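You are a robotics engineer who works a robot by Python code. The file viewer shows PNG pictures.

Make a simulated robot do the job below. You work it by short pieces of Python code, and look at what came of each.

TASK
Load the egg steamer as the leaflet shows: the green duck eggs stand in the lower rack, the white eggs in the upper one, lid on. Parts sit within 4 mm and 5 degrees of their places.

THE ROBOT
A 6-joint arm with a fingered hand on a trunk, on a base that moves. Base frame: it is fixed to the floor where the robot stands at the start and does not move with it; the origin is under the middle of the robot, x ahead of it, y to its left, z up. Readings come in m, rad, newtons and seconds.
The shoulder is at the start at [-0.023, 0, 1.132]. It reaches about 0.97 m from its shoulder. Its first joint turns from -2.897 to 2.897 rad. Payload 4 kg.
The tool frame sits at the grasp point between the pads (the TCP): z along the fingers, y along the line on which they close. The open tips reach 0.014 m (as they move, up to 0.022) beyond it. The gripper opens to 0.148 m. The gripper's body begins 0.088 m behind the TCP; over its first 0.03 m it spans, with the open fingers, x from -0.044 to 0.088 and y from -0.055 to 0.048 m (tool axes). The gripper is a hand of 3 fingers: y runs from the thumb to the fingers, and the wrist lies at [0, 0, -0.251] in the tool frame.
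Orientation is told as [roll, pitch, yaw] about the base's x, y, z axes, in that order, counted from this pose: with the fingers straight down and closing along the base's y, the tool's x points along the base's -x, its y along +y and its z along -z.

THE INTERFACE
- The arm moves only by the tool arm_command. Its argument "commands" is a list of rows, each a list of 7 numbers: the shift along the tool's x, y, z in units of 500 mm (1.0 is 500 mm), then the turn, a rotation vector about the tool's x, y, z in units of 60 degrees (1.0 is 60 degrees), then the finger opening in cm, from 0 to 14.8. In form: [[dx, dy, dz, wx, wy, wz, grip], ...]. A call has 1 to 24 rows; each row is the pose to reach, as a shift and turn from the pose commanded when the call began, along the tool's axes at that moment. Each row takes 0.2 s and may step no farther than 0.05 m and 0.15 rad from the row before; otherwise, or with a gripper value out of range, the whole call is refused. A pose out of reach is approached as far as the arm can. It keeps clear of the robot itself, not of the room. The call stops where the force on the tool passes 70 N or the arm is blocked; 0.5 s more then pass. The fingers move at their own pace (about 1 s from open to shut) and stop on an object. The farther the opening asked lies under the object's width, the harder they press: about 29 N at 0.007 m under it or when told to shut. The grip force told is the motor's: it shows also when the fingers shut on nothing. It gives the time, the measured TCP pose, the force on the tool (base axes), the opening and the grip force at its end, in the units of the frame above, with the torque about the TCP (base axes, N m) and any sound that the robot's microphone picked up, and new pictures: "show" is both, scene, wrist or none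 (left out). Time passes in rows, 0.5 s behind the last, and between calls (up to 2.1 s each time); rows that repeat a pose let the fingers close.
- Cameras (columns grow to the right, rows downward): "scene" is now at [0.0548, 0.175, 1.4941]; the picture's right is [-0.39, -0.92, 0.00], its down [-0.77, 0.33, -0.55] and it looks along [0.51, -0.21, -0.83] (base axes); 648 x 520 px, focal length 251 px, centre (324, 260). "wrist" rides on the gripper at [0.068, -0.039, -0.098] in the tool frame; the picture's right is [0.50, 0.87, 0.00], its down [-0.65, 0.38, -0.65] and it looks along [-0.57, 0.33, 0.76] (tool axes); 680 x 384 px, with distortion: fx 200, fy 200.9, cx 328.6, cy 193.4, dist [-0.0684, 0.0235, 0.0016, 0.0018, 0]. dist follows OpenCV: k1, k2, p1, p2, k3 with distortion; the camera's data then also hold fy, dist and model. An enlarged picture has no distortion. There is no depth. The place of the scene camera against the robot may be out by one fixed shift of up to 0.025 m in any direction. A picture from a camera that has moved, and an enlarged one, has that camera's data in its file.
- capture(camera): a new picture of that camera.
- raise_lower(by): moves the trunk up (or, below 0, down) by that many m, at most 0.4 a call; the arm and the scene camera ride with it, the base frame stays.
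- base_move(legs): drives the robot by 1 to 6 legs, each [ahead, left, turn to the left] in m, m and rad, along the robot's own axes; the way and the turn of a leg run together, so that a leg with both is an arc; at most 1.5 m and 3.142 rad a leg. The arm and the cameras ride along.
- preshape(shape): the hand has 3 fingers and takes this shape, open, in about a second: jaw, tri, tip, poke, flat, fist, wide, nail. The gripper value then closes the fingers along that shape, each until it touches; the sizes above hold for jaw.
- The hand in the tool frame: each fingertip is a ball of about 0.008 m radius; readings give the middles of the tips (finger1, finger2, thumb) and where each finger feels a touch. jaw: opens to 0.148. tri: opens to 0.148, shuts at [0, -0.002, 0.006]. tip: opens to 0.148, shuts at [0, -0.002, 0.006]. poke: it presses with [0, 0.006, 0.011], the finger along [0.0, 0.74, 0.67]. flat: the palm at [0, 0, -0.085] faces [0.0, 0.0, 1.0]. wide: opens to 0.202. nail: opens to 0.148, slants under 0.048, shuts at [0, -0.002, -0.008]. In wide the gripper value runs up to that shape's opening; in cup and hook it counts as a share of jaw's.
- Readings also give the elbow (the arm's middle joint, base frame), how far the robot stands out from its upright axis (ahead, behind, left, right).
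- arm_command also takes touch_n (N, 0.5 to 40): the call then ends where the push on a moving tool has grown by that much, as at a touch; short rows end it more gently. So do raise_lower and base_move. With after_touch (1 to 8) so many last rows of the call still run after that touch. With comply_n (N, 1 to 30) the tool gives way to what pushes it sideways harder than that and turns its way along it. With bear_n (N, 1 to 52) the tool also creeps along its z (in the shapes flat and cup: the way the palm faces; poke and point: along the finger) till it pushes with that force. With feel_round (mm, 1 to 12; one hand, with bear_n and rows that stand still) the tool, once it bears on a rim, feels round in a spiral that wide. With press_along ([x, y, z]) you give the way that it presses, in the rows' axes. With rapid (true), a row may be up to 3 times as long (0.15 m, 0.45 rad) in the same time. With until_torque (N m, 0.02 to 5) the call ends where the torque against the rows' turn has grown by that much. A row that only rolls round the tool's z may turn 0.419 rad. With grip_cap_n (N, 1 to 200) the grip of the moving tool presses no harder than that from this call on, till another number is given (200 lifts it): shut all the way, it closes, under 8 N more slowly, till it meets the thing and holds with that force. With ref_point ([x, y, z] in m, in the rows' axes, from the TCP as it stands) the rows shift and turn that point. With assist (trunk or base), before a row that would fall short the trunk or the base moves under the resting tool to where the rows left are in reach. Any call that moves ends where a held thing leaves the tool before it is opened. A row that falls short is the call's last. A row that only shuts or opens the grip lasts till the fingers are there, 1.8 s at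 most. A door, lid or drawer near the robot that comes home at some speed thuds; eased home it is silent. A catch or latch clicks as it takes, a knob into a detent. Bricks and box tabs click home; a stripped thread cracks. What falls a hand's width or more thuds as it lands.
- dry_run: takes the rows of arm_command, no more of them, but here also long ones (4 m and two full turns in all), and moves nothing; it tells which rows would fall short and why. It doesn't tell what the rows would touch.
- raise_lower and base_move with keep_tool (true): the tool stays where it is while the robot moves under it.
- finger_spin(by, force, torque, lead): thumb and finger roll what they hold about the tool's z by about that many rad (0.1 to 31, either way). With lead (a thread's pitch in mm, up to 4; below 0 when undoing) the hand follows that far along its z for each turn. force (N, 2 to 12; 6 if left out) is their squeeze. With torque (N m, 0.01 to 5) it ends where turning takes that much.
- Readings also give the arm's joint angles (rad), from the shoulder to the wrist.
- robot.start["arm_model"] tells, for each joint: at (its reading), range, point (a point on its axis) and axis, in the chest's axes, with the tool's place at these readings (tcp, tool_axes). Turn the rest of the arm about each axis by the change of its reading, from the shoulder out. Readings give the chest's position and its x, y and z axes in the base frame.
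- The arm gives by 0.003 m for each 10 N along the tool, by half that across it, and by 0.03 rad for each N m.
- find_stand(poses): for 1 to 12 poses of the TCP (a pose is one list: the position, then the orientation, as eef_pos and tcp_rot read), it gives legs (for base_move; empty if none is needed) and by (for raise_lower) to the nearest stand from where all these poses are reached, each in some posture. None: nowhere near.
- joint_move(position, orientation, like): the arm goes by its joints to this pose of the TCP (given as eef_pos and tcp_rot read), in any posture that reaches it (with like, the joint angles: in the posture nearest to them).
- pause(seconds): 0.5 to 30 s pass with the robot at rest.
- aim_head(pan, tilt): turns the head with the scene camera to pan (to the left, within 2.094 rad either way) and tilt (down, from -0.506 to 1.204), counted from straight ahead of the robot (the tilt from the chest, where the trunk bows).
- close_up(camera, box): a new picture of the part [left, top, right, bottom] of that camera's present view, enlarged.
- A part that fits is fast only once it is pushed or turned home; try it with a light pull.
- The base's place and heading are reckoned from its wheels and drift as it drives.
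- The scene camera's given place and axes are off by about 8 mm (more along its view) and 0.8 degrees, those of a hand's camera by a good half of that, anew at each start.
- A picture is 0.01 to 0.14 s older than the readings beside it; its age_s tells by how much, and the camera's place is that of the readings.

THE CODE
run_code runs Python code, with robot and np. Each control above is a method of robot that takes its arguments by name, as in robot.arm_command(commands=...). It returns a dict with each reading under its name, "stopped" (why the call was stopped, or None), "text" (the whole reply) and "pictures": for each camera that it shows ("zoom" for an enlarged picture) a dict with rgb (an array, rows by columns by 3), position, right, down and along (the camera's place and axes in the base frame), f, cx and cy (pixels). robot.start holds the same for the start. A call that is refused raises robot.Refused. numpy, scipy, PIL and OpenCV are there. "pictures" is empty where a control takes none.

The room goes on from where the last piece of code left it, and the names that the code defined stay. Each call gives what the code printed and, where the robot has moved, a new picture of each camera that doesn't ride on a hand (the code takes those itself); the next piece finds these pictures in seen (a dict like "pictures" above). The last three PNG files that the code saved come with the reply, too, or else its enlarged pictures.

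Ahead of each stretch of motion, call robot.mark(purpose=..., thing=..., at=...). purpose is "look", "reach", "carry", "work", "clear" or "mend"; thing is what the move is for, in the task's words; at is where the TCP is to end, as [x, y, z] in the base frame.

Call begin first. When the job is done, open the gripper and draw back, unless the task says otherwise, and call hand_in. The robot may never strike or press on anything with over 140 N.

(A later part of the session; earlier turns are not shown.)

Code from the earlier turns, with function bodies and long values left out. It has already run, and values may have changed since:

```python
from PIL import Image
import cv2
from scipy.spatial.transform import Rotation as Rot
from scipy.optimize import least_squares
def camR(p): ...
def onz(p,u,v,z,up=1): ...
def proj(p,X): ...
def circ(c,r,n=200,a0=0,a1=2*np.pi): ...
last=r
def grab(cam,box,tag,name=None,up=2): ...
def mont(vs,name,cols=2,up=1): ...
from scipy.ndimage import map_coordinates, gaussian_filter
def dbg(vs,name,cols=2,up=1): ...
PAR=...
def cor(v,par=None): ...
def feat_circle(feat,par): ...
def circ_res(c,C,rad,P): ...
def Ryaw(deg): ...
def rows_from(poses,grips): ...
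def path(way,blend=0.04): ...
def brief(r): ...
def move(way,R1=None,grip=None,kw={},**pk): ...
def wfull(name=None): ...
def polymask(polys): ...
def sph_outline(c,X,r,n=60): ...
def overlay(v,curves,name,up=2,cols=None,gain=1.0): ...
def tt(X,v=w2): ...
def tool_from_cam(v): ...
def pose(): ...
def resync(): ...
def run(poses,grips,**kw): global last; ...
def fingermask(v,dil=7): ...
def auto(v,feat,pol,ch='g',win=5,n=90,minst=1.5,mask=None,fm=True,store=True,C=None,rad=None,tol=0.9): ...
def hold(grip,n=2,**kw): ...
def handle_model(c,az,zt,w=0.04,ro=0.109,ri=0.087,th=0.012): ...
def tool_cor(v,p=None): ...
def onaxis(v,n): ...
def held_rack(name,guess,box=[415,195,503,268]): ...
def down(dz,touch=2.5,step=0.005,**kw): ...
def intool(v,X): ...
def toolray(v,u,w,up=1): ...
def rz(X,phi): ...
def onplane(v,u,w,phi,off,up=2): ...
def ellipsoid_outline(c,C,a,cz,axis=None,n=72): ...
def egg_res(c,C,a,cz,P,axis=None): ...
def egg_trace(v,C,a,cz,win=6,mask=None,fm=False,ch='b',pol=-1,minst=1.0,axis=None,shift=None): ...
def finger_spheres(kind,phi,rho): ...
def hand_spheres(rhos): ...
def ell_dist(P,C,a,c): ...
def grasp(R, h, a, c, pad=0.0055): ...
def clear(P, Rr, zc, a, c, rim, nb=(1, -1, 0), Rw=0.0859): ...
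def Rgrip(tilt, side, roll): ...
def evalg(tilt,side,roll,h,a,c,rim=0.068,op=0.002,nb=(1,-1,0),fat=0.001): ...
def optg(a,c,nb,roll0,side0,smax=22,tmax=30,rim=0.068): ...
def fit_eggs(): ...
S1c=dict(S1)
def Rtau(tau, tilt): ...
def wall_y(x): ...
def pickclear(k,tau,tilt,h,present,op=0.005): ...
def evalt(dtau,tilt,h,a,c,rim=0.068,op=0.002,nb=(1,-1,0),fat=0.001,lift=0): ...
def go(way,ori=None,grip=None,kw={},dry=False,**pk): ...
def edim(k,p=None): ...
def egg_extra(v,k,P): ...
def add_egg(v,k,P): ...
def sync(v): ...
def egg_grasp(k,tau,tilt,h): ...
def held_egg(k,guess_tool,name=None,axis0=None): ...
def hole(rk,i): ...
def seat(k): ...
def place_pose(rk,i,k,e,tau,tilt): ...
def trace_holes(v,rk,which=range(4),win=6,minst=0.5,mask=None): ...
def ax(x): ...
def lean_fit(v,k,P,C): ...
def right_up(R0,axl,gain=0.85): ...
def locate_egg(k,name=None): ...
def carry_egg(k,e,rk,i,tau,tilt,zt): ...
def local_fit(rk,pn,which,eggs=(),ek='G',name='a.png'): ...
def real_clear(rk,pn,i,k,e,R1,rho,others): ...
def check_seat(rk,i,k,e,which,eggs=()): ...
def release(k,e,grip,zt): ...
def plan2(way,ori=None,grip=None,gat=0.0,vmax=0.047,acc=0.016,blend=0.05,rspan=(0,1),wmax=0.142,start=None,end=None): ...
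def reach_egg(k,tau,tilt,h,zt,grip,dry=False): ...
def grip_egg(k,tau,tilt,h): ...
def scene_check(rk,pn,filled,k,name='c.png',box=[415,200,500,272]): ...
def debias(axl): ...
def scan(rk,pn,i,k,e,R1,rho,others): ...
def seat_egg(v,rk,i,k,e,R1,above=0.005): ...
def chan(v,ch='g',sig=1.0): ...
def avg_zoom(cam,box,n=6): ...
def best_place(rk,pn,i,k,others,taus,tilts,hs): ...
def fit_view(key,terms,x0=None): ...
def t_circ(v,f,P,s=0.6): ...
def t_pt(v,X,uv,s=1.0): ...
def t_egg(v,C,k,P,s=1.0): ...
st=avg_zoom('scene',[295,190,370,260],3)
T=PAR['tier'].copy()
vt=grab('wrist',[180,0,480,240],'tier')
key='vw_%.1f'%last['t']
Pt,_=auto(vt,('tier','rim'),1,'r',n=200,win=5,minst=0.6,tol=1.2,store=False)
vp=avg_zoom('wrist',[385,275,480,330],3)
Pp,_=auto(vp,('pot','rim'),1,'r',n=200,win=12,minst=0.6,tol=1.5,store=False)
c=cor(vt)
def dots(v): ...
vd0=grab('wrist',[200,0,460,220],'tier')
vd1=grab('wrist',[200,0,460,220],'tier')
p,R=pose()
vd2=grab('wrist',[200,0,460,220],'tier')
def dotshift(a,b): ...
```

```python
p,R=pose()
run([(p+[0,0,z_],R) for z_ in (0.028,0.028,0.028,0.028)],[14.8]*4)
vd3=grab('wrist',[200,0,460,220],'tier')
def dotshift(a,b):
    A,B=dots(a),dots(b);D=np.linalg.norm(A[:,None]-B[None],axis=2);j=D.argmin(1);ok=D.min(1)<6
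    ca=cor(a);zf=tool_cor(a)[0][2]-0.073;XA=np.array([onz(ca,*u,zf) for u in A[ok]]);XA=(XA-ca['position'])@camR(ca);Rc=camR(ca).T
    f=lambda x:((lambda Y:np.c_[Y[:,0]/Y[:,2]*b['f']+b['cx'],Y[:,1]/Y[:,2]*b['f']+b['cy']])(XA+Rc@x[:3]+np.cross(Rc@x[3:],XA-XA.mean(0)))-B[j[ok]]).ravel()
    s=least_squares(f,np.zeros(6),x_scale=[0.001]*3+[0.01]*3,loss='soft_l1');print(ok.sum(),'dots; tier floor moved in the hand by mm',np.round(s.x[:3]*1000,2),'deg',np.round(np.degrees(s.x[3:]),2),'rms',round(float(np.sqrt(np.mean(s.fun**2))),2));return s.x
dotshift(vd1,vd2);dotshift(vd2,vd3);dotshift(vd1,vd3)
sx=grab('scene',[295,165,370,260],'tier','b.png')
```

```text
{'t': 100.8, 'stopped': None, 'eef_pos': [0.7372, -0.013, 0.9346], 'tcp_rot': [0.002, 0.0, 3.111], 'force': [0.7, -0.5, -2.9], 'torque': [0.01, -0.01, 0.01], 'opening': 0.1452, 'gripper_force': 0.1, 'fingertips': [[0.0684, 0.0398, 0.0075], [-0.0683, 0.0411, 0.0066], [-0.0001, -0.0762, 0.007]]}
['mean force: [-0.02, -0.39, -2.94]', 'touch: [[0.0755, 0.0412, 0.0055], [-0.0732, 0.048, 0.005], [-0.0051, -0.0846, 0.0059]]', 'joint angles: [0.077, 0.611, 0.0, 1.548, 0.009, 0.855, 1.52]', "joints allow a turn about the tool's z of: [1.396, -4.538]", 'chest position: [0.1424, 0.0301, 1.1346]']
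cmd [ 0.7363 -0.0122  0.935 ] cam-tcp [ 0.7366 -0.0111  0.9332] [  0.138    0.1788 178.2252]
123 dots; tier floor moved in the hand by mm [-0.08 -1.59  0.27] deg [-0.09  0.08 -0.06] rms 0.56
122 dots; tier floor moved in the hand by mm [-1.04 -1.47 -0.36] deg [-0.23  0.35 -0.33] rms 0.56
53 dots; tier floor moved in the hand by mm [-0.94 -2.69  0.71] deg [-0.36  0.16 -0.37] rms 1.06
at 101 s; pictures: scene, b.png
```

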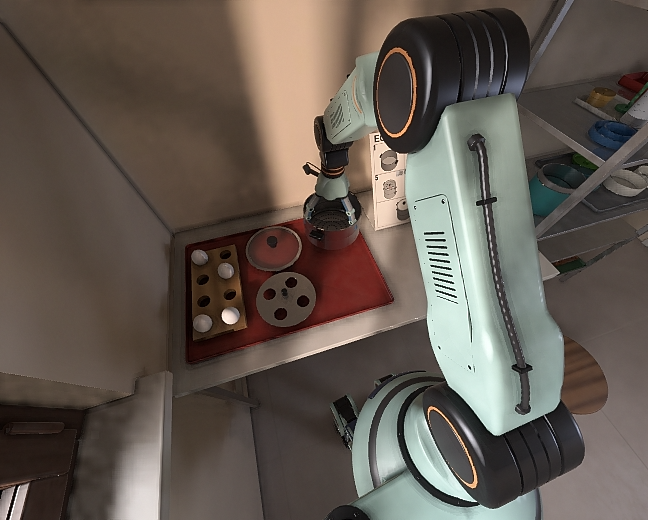

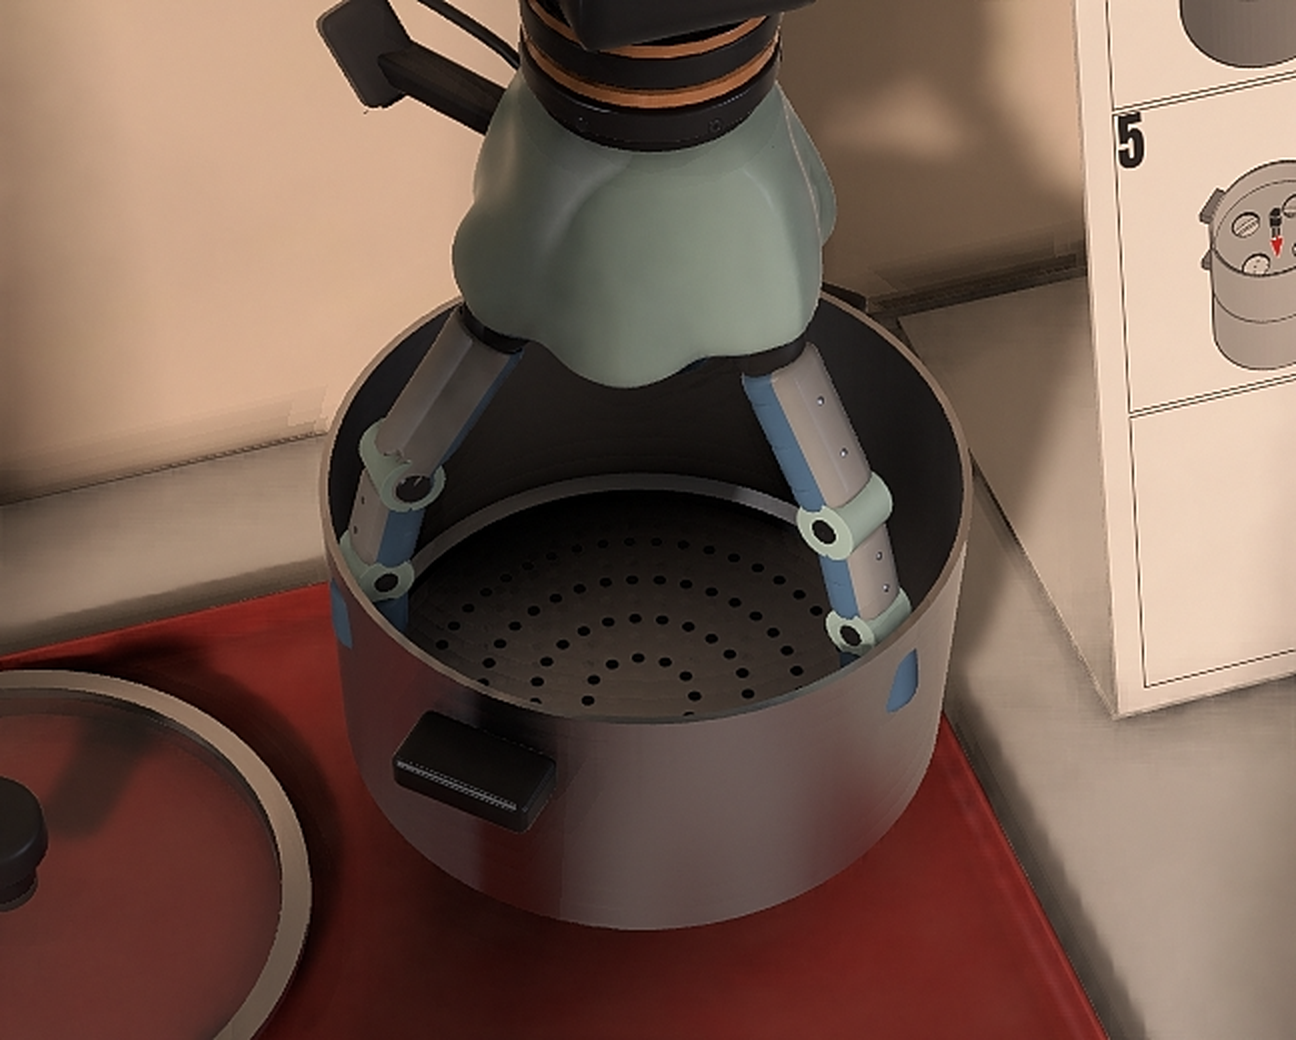

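```python
cS=cor(S1c);BL=onz(cS,376,230,0.821);BR=onz(cS,480,204,0.821);TL=onz(cS,370,134,1.087);print(BL,BR,TL)
LP=np.array([BL+(BR-BL)*a+(TL-BL)*b for a in np.linspace(0,1,40) for b in np.linspace(0,1,30)])
p,R=pose();pc=PAR['pot']
off=np.array([-0.0011,-0.0028,0]);offt=R.T@off   # tier's axis in the tool
R1=Rtau(-309.5,0);tgt=np.r_[pc[:2],1.004]-R1@offt
way=[[p[0],p[1],1.018],[0.60,-0.09,1.018],[tgt[0],tgt[1],1.018],tgt]
kwp=dict(rspan=(0.15,0.9),blend=[0.045,0.07,0.014],vmax=0.034,acc=0.006)
poses,_,_=plan2(way,(-309.5,0),None,**kwp);print(len(poses))
print([round(float(min(np.hypot(*(LP[(LP[:,2]>q[2]-0.08)&(LP[:,2]<q[2]+0.1)][:,:2]-q[:2]).T).min()-0.11,1)),3) for q,_ in poses])
print([(round(float(np.hypot(*(q[:2]-pc[:2]))),3),round(float(q[2]-0.075-pc[2]),3)) for q,_ in poses])
```

```text
[ 0.7007 -0.1675  0.821 ] [ 0.6597 -0.5875  0.821 ] [ 0.8428 -0.1762  1.087 ]
20
[0.047, 0.047, 0.048, 0.048, 0.046, 0.042, 0.044, 0.051, 0.058, 0.063, 0.067, 0.07, 0.073, 0.076, 0.079, 0.082, 0.084, 0.085, 0.081, 0.081]
[(0.389, -0.052), (0.389, -0.042), (0.389, -0.026), (0.388, -0.005), (0.376, 0.018), (0.35, 0.026), (0.323, 0.026), (0.297, 0.026), (0.268, 0.026), (0.237, 0.026), (0.205, 0.026), (0.172, 0.026), (0.139, 0.026), (0.106, 0.026), (0.073, 0.026), (0.046, 0.026), (0.024, 0.026), (0.008, 0.025), (0.003, 0.017), (0.003, 0.012)]
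at 101 s; pictures: none, as the robot has not moved
```

```python
r=go(way,(-309.5,0),None,**kwp)
vd4=grab('wrist',[200,0,460,220],'tier');wfull('a.png')
sx=avg_zoom('scene',[415,165,520,272],3);sx['t']=1.9
Image.fromarray(sx['rgb']).resize((1296,1040),Image.LANCZOS).save('b.png')
dotshift(vd3,vd4)
```

```text
{'t': 105.3, 'stopped': None, 'eef_pos': [0.5517, -0.351, 1.0049], 'tcp_rot': [0.006, 0.002, 2.458], 'force': [0.4, -0.6, -3.4], 'torque': [0.01, 0.01, -0.01], 'opening': 0.1407, 'gripper_force': 0.1, 'fingertips': [[0.071, 0.0401, 0.0042], [-0.0687, 0.0371, 0.005], [-0.0001, -0.0747, 0.0084]]}
['touch: [[0.0803, 0.0404, 0.0045], [-0.0768, 0.0372, 0.0049], [-0.0043, -0.0826, 0.006]]', 'joint angles: [0.813, 0.482, 0.0, 1.621, 0.106, 0.951, 1.386]', "joints allow a turn about the tool's z of: [1.571, -4.363]", 'chest position: [0.1422, 0.03, 1.1346]']
cmd [ 0.5502 -0.3505  1.004 ] cam-tcp [ 0.5521 -0.3499  1.0035] [  0.3159   0.1347 140.8461]
4 dots; tier floor moved in the hand by mm [-2.78  4.17 -2.36] deg [-3.28 -9.86  1.31] rms 0.1
at 105 s; pictures: scene, a.png, b.png
```

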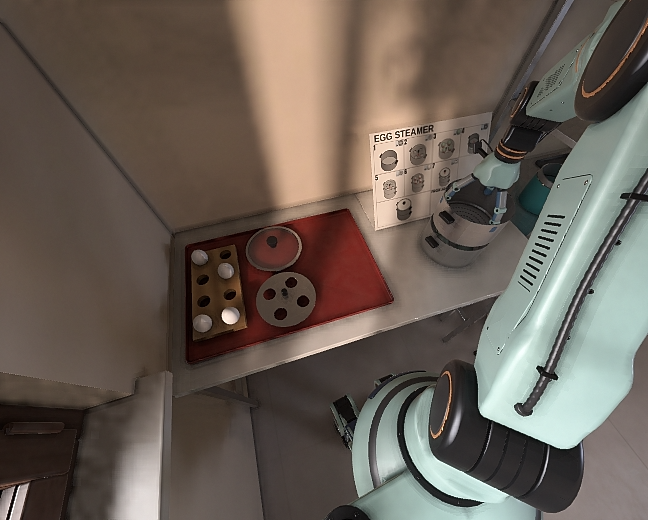

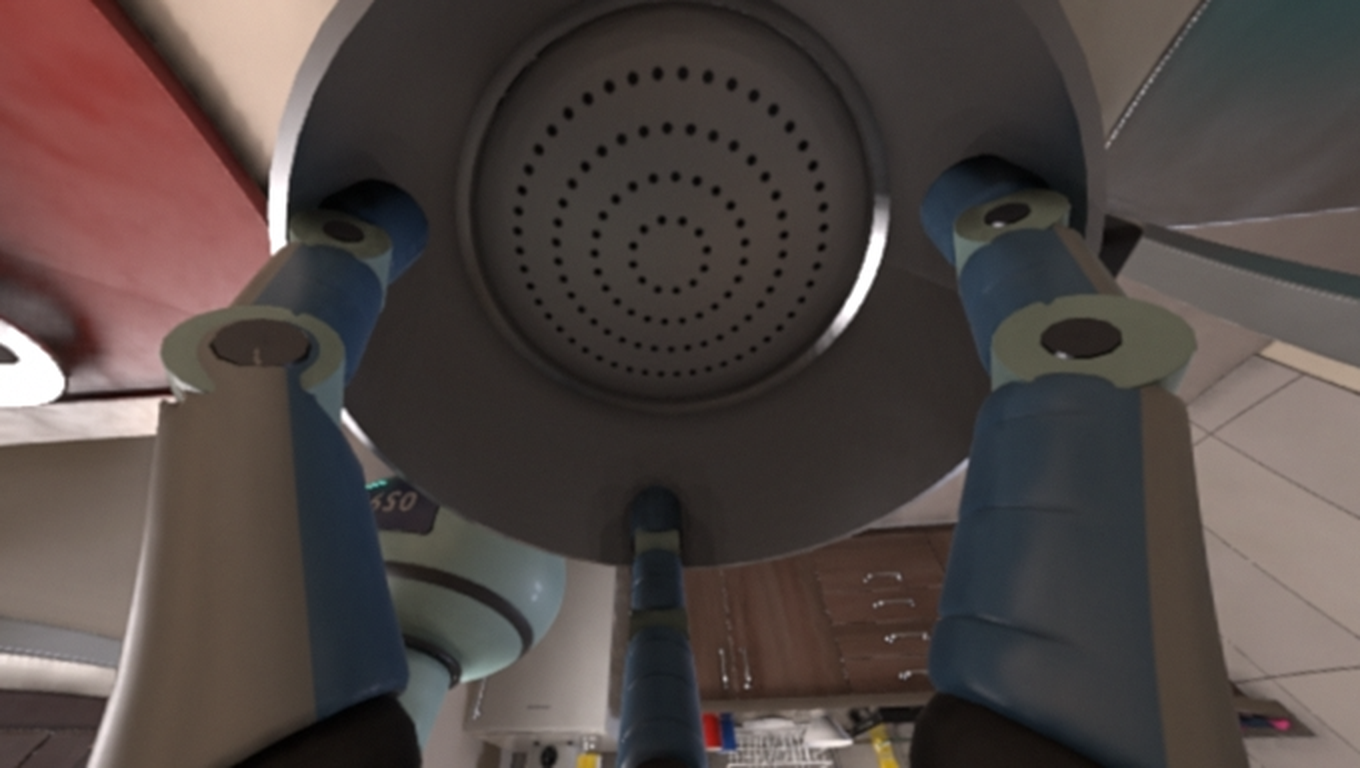

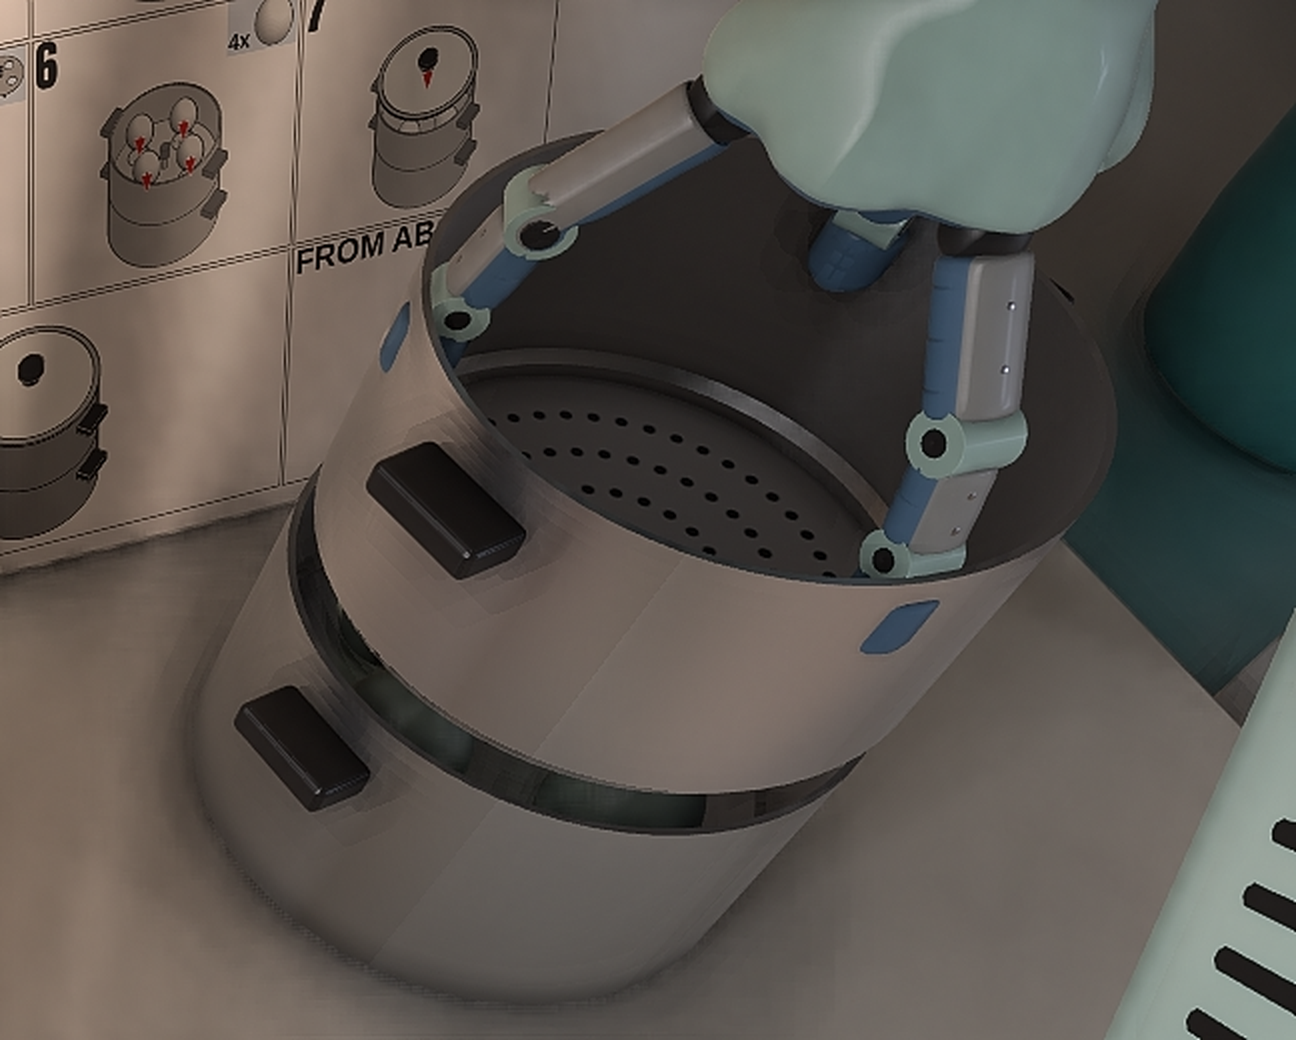

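```python
def tcirc(x,r_,dz,n=200):
    Rt=Rot.from_rotvec([x[3],x[4],0]).as_matrix();return x[:3]+circ([0,0,dz],r_,n)@Rt.T
def tres(c,x,r_,dz,P):
    Rt=Rot.from_rotvec([x[3],x[4],0]).as_matrix()
    c2=dict(c);c2['position']=Rt.T@(c['position']-x[:3])
    for k_ in('right','down','along'): c2[k_]=Rt.T@c[k_]
    return circ_res(c2,np.array([0,0,dz]),r_,P)
# reference: shoulder height from the first scene picture
Pb0,xb=auto(st,('tier','rim'),-1,'g',n=160,win=5,minst=0.8,store=False,fm=False,C=T-[0,0,0.088],rad=0.0885,mask=lambda P:P[:,1]>400)
s=least_squares(lambda y:circ_res(cor(st),T-[0,0,y[0]],0.0883,Pb0),[0.088],x_scale=0.001);HS=s.x[0];print('shoulder',HS)
Po0,xo=auto(st,('tier','rim'),0,'g',n=160,win=2,minst=1.5,store=False,fm=False,C=T,rad=0.0884)
t0,R0=tool_cor(vd4);x0=np.r_[t0[:2]+[0.001,-0.006],t0[2]+0.020,0,0]
vw=grab('wrist',[120,0,570,300],'tier')
Pw,xw=auto(vw,('tier','rim'),0,'r',n=240,win=7,minst=0.8,store=False,C=x0[:3],rad=0.0859,mask=lambda P:(P[:,1]<170))
overlay(sx,[proj(cor(sx),tcirc(x0,0.0859,0)),proj(cor(sx),tcirc(x0,0.0883,-HS)),proj(cor(sx),circ(pc,0.0859))],'a.png',gain=1.6)
overlay(vw,[proj(cor(vw),tcirc(x0,0.0859,0)),proj(cor(vw),tcirc(x0,0.080,-0.085))],'b.png',gain=1.6)
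```

```text
('tier', 'rim') 56 shift mm [-0.   0.  -0.1]
shoulder 0.08819897113256592
('tier', 'rim') 150 shift mm [ 0.  -0.   0.1]
('tier', 'rim') 39 shift mm [-0.8 -0.7 -0.3]
at 105 s; pictures: a.png, b.png
```

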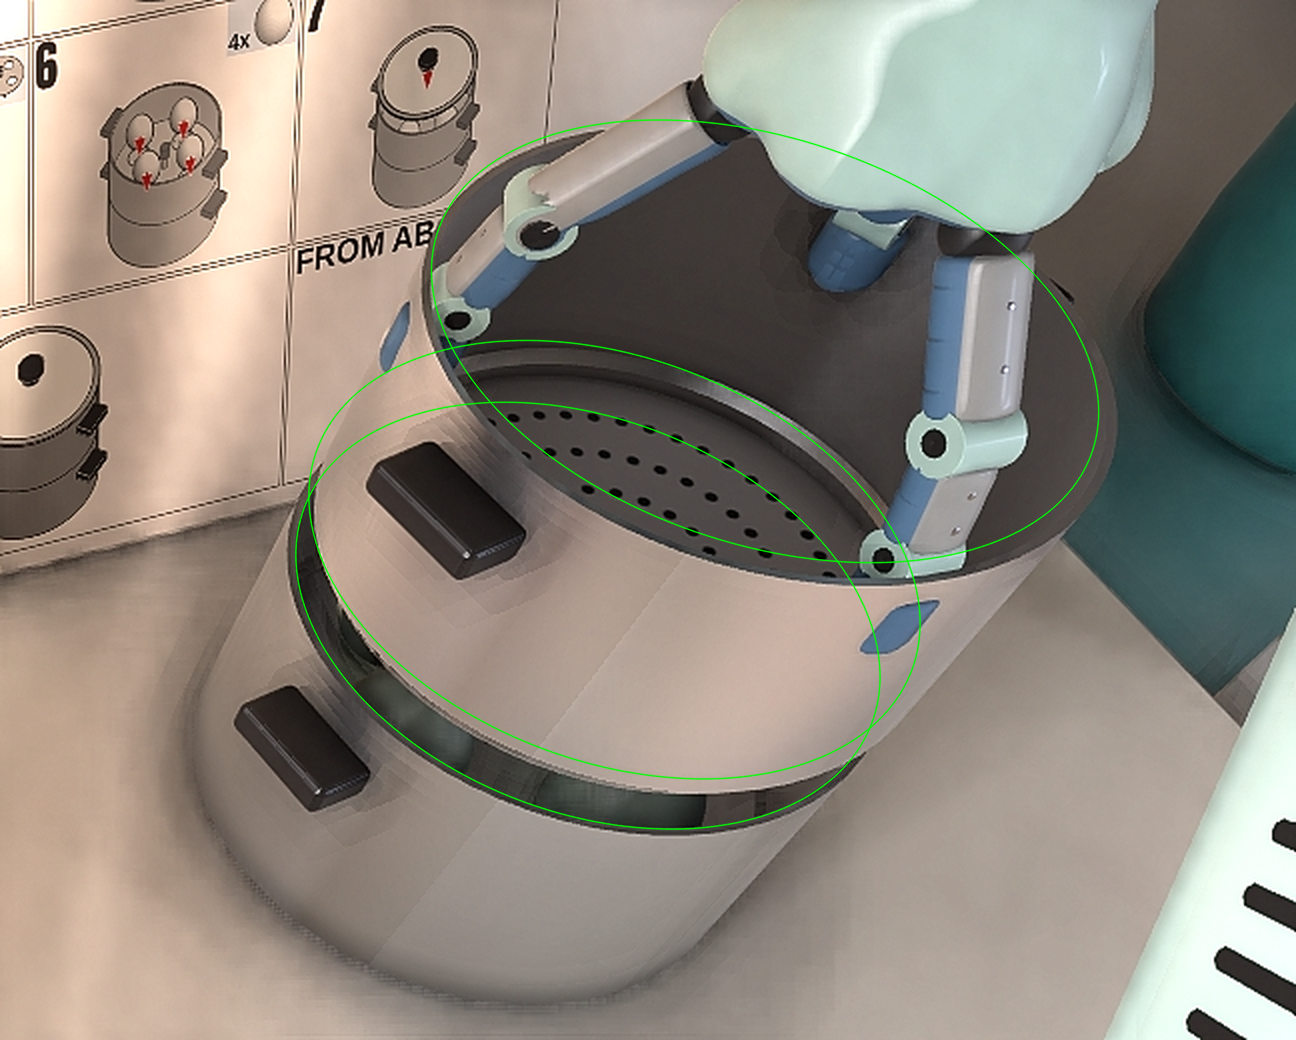

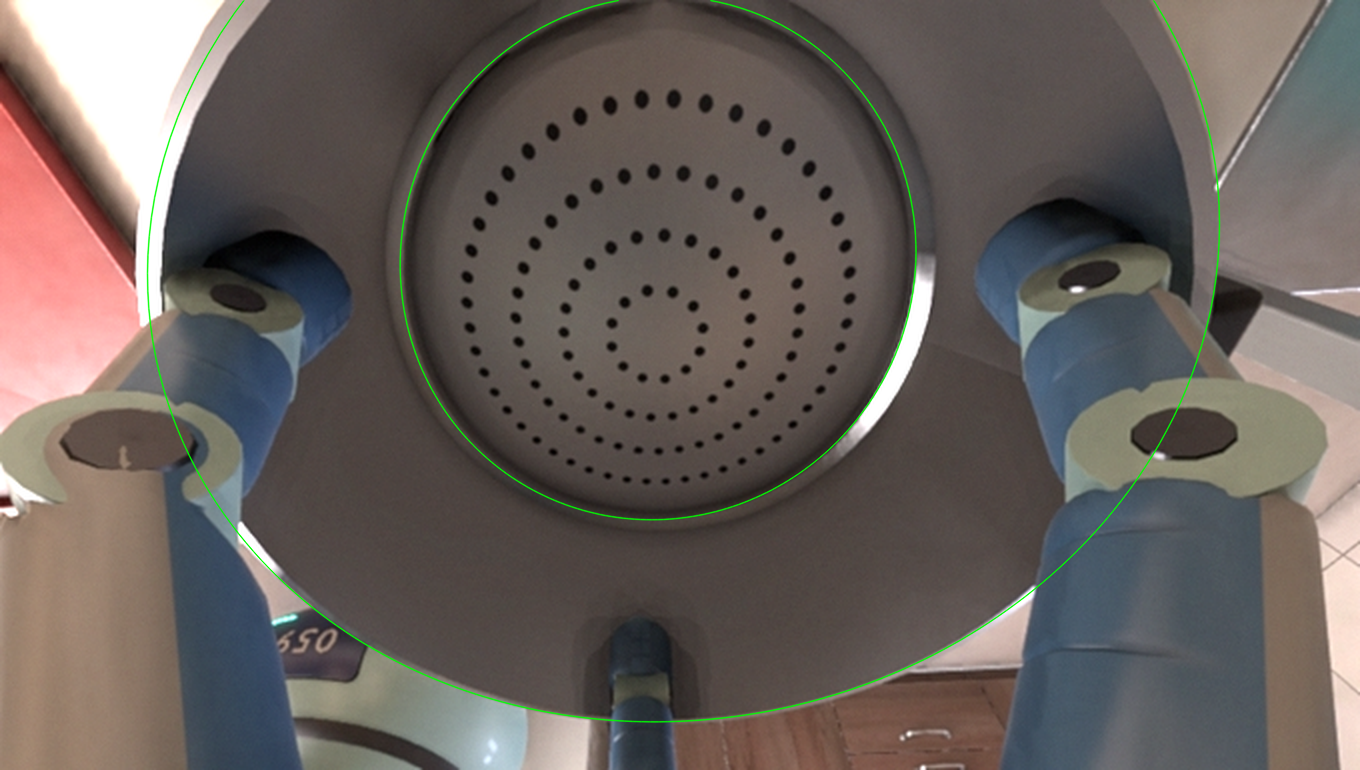

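```python
# ring radii and floor depth from the two views of the resting tier
def ringpts(v,ctr,zf):
    D=dots(v);c=cor(v);X=np.array([onz(c,*u,zf) for u in D]);return D,np.hypot(*(X[:,:2]-ctr[:2]).T)
PAR.setdefault('vw_96.7',np.zeros(6))
D1,r1_=ringpts(vt,T,T[2]-0.093);D2,r2_=ringpts(vd0,T,T[2]-0.093);print(np.sort(np.round(r1_,4))[::6],np.sort(np.round(r2_,4))[::6])
RR=np.array([0.016,0.032,0.048,0.064])
def split(D,r_,RR,tol=0.004): return [D[np.abs(r_-q)<tol] for q in RR]
RR=np.array([np.median(r1_[np.abs(r1_-q)<0.005]) for q in RR]);S1_=split(D1,r1_,RR);S2_=split(D2,r2_,RR)
def res(y):
    out=[]
    for q,P1,P2 in zip(y[1:5],S1_,S2_):
        out+=[circ_res(cor(vt),np.r_[T[:2],T[2]-y[0]],q,P1),circ_res(cor(vd0),np.r_[T[:2]+y[5:7],T[2]-y[0]],q,P2)]
    return np.concatenate(out)
s=least_squares(res,np.r_[0.093,RR,0,0],x_scale=0.001,loss='soft_l1');HF,RR=s.x[0],s.x[1:5];print(s.x,np.sqrt(np.mean(s.fun**2)))
x0[:3]+=[-0.003,0.002,-0.0025]
vw['dbg']=[];sx['dbg']=[]
Pw,xw=auto(vw,('tier','rim'),1,'r',n=240,win=5,minst=0.6,store=False,C=x0[:3],rad=0.0859,mask=lambda P:(P[:,1]<130)|(P[:,1]>295))
D4,r4=ringpts(vd4,x0,x0[2]-HF);S4=split(D4,r4,RR,0.006);print([len(q) for q in S4])
Pso,_=auto(sx,('tier','rim'),0,'g',n=200,win=4,minst=1.0,store=False,C=x0[:3],rad=0.0884,mask=lambda P:((P[:,0]<440)&(P[:,1]>200))|((P[:,0]>500)&(P[:,1]>215))|((P[:,0]<290)&(P[:,1]<110)))
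Psb,_=auto(sx,('tier','rim'),-1,'g',n=200,win=6,minst=1.5,store=False,fm=False,C=x0[:3]-[0,0,HS],rad=0.0884,mask=lambda P:(P[:,1]>255)&(P[:,1]>0.62*P[:,0]+115))
Ppot,xp=auto(sx,('pot','rim'),1,'r',n=200,win=2,minst=0.8,store=False,fm=False,mask=lambda P:(P[:,1]>265)&(P[:,1]>0.62*P[:,0]+135))
def res(y):
    x=y[:5];c=cor(sx);cw=dict(cor(vw));cw['position']=cw['position']+y[5:8];cd=dict(cor(vd4));cd['position']=cd['position']+y[5:8]
    out=[tres(cw,x,0.0859,0,Pw)*0.5,tres(c,x,0.0884,0,Pso),tres(c,x,0.0884,-HS,Psb),y[5:8]/0.002]
    out+=[tres(cd,x,q,-HF,P)*0.7 for q,P in zip(RR,S4)]
    return np.concatenate(out)
s=least_squares(res,np.r_[x0,0,0,0],x_scale=[0.001]*3+[0.01]*2+[0.001]*3,loss='soft_l1');xt=s.x[:5]
print(s.x,'tilt deg',np.degrees(xt[3:]),'sd',np.sqrt(np.diag(np.linalg.inv(s.jac.T@s.jac))),np.sqrt(np.mean(s.fun**2)))
bot=tcirc(xt,0,-0.094,2)[0];print('bottom centre - pot rim centre mm',np.round((bot-pc)*1000,1))
for az in (92,):
    overlay(sx,[proj(cor(sx),tcirc(xt,0.0859,0)),proj(cor(sx),tcirc(xt,0.0884,-HS))]+[proj(cor(sx),Q) for Q in handle_model(xt,np.radians(az),xt[2]-0.0145,w=0.038,ro=0.108,th=0.010)+handle_model(pc,np.radians(az),pc[2]-0.0145,w=0.038,ro=0.108,th=0.010)],'a.png',gain=1.6)
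dbg([sx,vw],'b.png')
```

```text
[0.0157 0.016  0.0316 0.0318 0.0321 0.0322 0.0477 0.0478 0.0479 0.0481 0.0482 0.0484 0.0637 0.0638 0.0639 0.064  0.0641 0.0642 0.0644 0.0645 0.0819
 0.1646 0.1889 0.2213 0.3229] [0.0156 0.016  0.0314 0.0316 0.0319 0.0323 0.0474 0.0476 0.0478 0.0481 0.0482 0.0484 0.0633 0.0635 0.0637 0.0638 0.064  0.0642 0.0643 0.0644 0.081
 0.1147 0.1294 0.2073]
[0.0925 0.0159 0.0319 0.0479 0.0638 0.0006 0.0002] 0.2517630497184291
('tier', 'rim') 59 shift mm [-0.6 -2.7  1.1]
[12, 24, 36, 48]
('tier', 'rim') 72 shift mm [-0.2 -0.1 -0.1]
('tier', 'rim') 54 shift mm [-0.9 -1.5 -0.4]
('pot', 'rim') 36 shift mm [ 0.1  0.2 -0. ]
[ 0.5493 -0.354   1.0225 -0.0208  0.0058 -0.0027 -0.0001  0.0004] tilt deg [-1.1905  0.3339] sd [0.0003 0.0005 0.0005 0.002  0.0018 0.0004 0.0004 0.0006] 0.3364636809842372
bottom centre - pot rim centre mm [ 1.1 -3.9 11.8]
at 105 s; pictures: a.png, b.png
```

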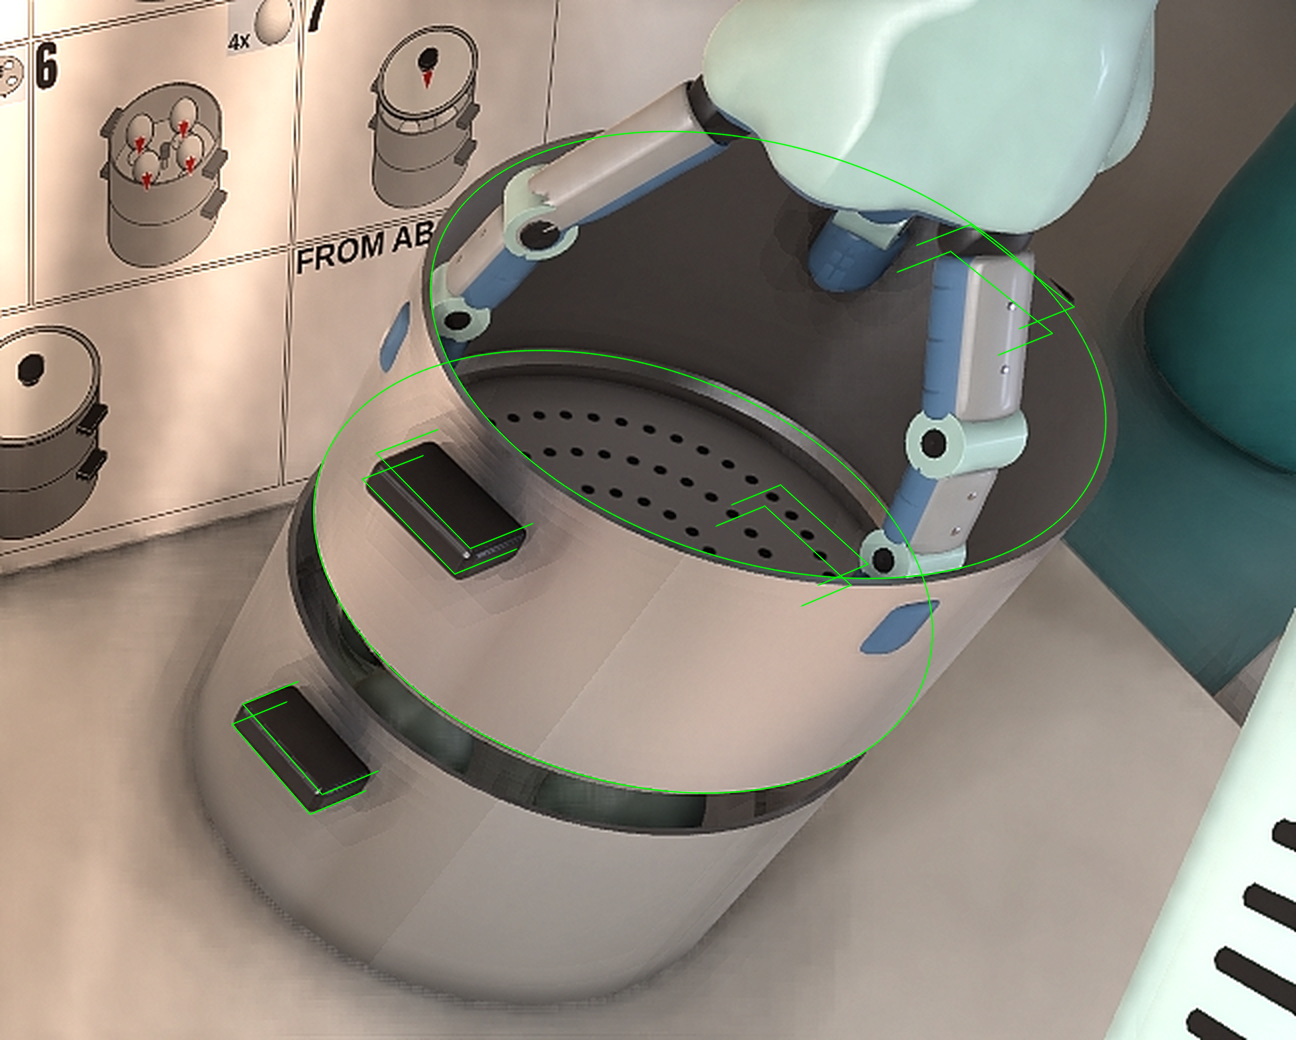

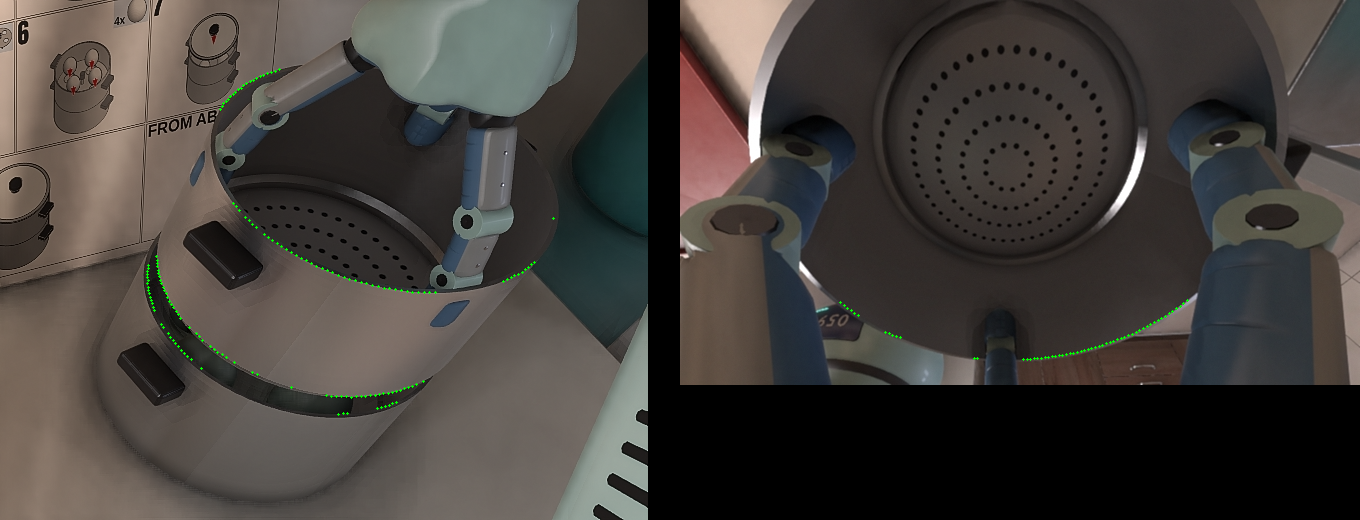

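```python
import inspect
from scipy.spatial.transform import Rotation as Rot
p,R=pose()
bot=xt[:3]+Rot.from_rotvec([xt[3],xt[4],0]).apply([0,0,-0.0925])
Rc=Rot.from_rotvec([-xt[3],-xt[4],0]).as_matrix()
tgt_bot=np.array([PAR['pot'][0],PAR['pot'][1],PAR['pot'][2]+0.005])
p1=tgt_bot+Rc@(p-bot); R1=Rc@R
print(bot,p,p1,p1-p)
robot.mark(purpose='carry',thing='upper tier',at=[float(p1[0]),float(p1[1]),0.986])
poses=[]
for s,sz in [(0.4,0.15),(0.8,0.5),(1.0,0.85),(1,1)]:
    pp=p+(p1-p)*np.array([s,s,sz]); RR=Rot.from_rotvec(np.array([-xt[3],-xt[4],0])*s).as_matrix()@R
    poses.append((pp,RR))
r=run(poses,[14.8]*4,touch_n=3)
vs=grab('scene',[415,165,520,272],'s_tier_low','s1.png');vs['t']=1.9
print(vs['rgb'].shape)
c=cor(vs)
x0=np.r_[tgt_bot+[0,0,0.0925],0,0]
overlay(vs,[proj(c,tcirc(x0,0.0884,0)),proj(c,tcirc(x0,0.0859,0)),proj(c,tcirc(x0,0.0884,-0.0882)),proj(c,circ(PAR['pot'],0.0884,200))],'s2.png',cols=[(0,255,0),(0,255,0),(255,255,0),(255,0,0)])
```

```text
[ 0.5488 -0.356   0.93  ] [ 0.5502 -0.3505  1.004 ] [ 0.5486 -0.3481  0.9958] [-0.0016  0.0024 -0.0082]
{'t': 106.7, 'stopped': None, 'eef_pos': [0.5507, -0.3488, 0.9967], 'tcp_rot': [-0.016, -0.007, 2.452], 'force': [-0.1, 0.8, -3.1], 'torque': [0.02, 0.01, -0.05], 'opening': 0.1447, 'gripper_force': 0.0, 'fingertips': [[0.0714, 0.0422, 0.0051], [-0.0687, 0.0395, 0.0079], [0.0004, -0.074, 0.0077]]}
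['touch: [[0.0787, 0.0427, 0.0051], [-0.0778, 0.0386, 0.0048], [-0.0007, -0.0816, -0.0134]]', 'joint angles: [0.819, 0.492, 0.0, 1.63, 0.131, 0.944, 1.368]', "joints allow a turn about the tool's z of: [1.571, -4.363]", 'chest position: [0.1423, 0.03, 1.1346]']
cmd [ 0.5486 -0.3481  0.9958] cam-tcp [ 0.5506 -0.3476  0.9969] [ -0.9804  -0.2075 140.5155]
(520, 648, 3)
at 107 s; pictures: scene, s1.png, s2.png
```

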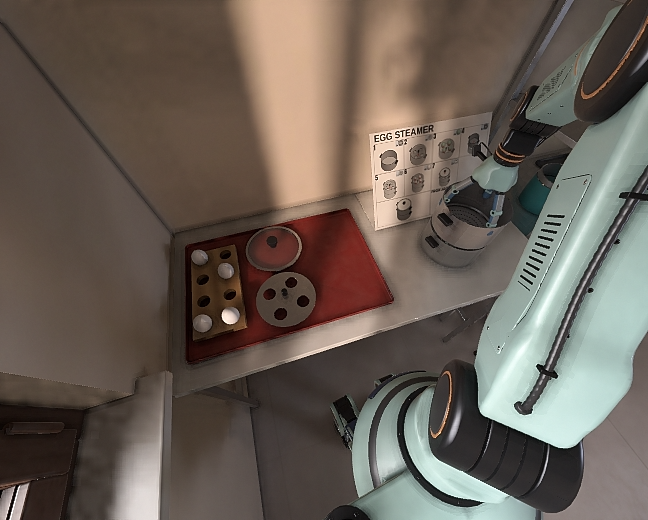

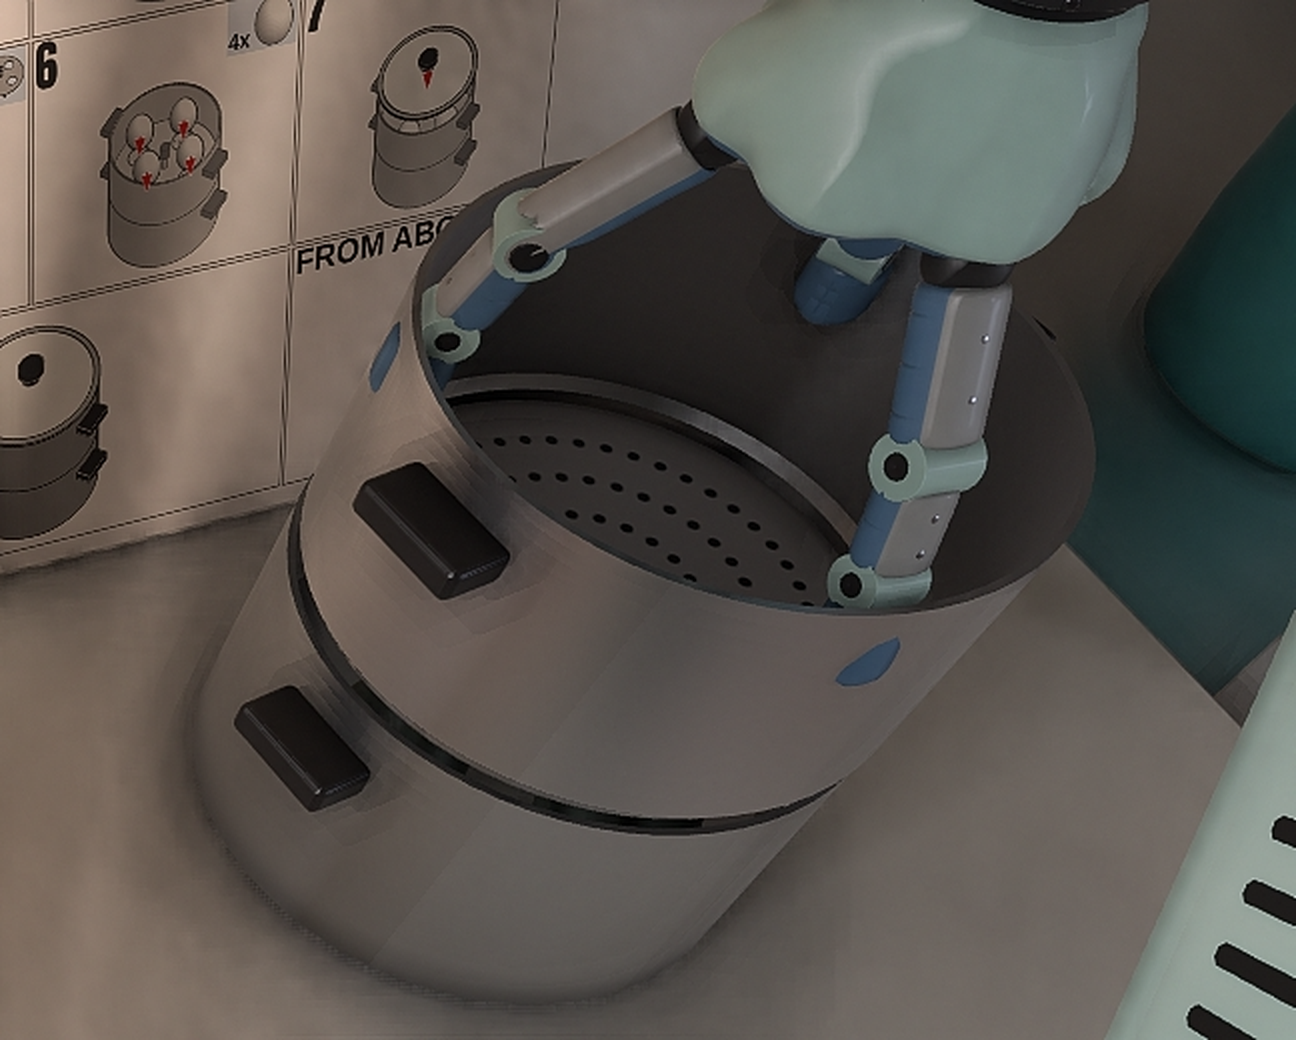

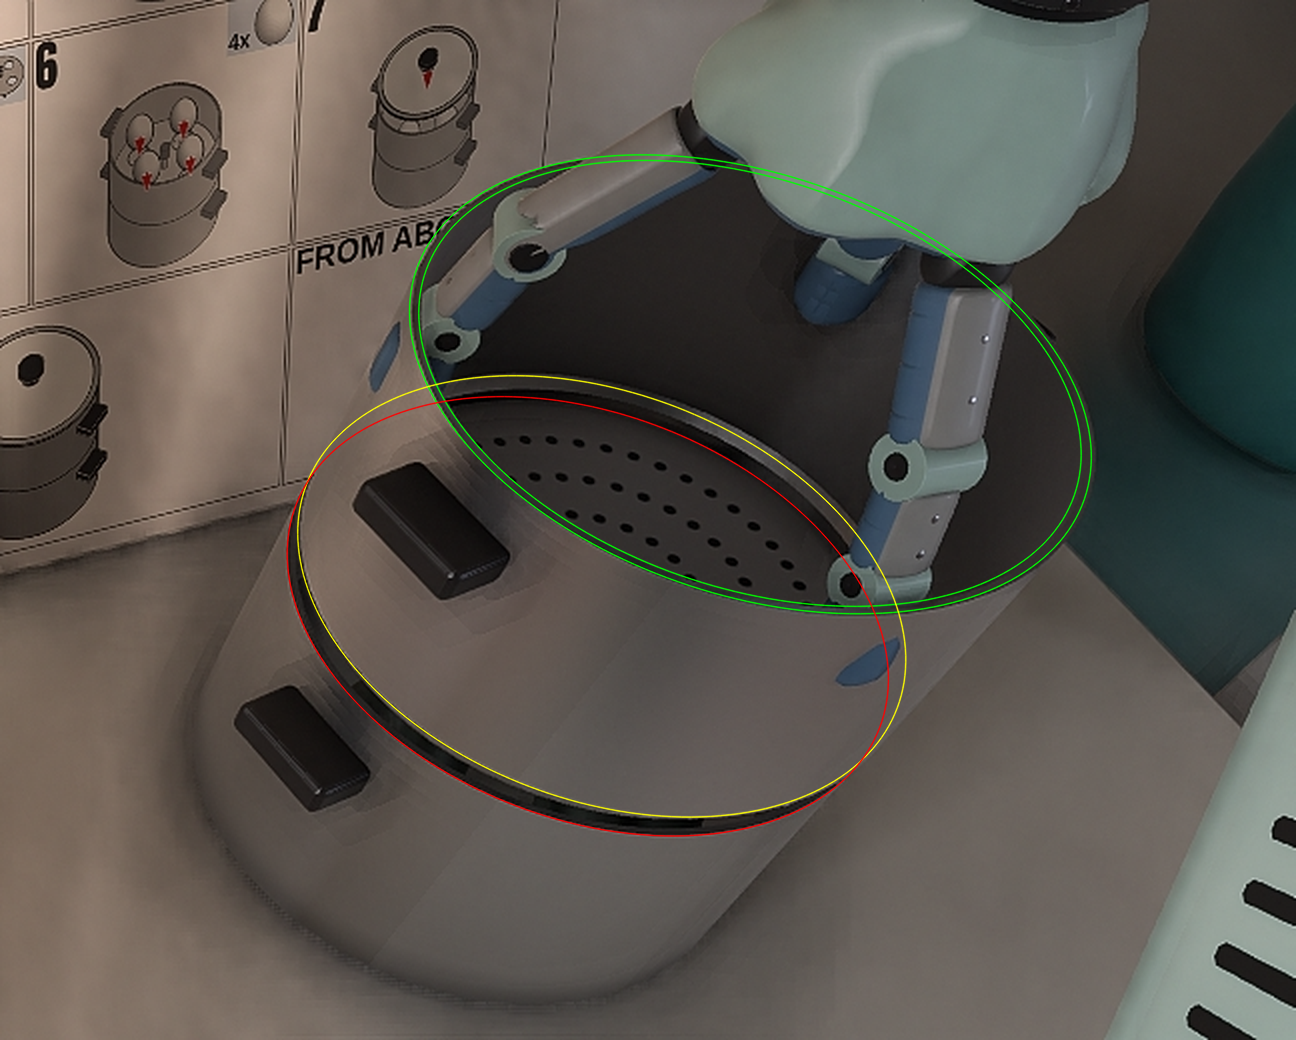

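```python
r=down(0.012,touch=4,step=0.004)
vs=grab('scene',[415,165,520,272],'s_tier_seat','s1.png');vs['t']=1.9
c=cor(vs)
x0=np.r_[PAR['pot']+[0,0,0.0882],0,0]
overlay(vs,[proj(c,tcirc(x0,0.0884,0)),proj(c,tcirc(x0,0.0859,0))],'s2.png',cols=[(0,255,0),(0,255,0),(255,255,0),(255,0,0)])
```

```text
{'t': 107.9, 'stopped': None, 'eef_pos': [0.5492, -0.3492, 0.9851], 'tcp_rot': [-0.017, -0.008, 2.452], 'force': [-0.3, -0.8, -0.9], 'torque': [0.18, -0.04, 0.03], 'opening': 0.1407, 'gripper_force': 0.1, 'fingertips': [[0.0723, 0.0396, 0.005], [-0.0673, 0.0388, 0.005], [0.0004, -0.074, 0.0077]]}
['touch: [[0.0808, 0.0397, 0.0033], [-0.075, 0.0428, -0.0163], [-0.0046, -0.082, 0.0071]]', 'joint angles: [0.819, 0.511, 0.0, 1.635, 0.136, 0.923, 1.363]', "joints allow a turn about the tool's z of: [1.571, -4.363]", 'chest position: [0.1421, 0.03, 1.1346]']
cmd [ 0.5486 -0.3481  0.9838] cam-tcp [ 0.5512 -0.3489  0.9846] [ -1.1011  -0.3534 140.4265]
at 108 s; pictures: scene, s1.png, s2.png
```

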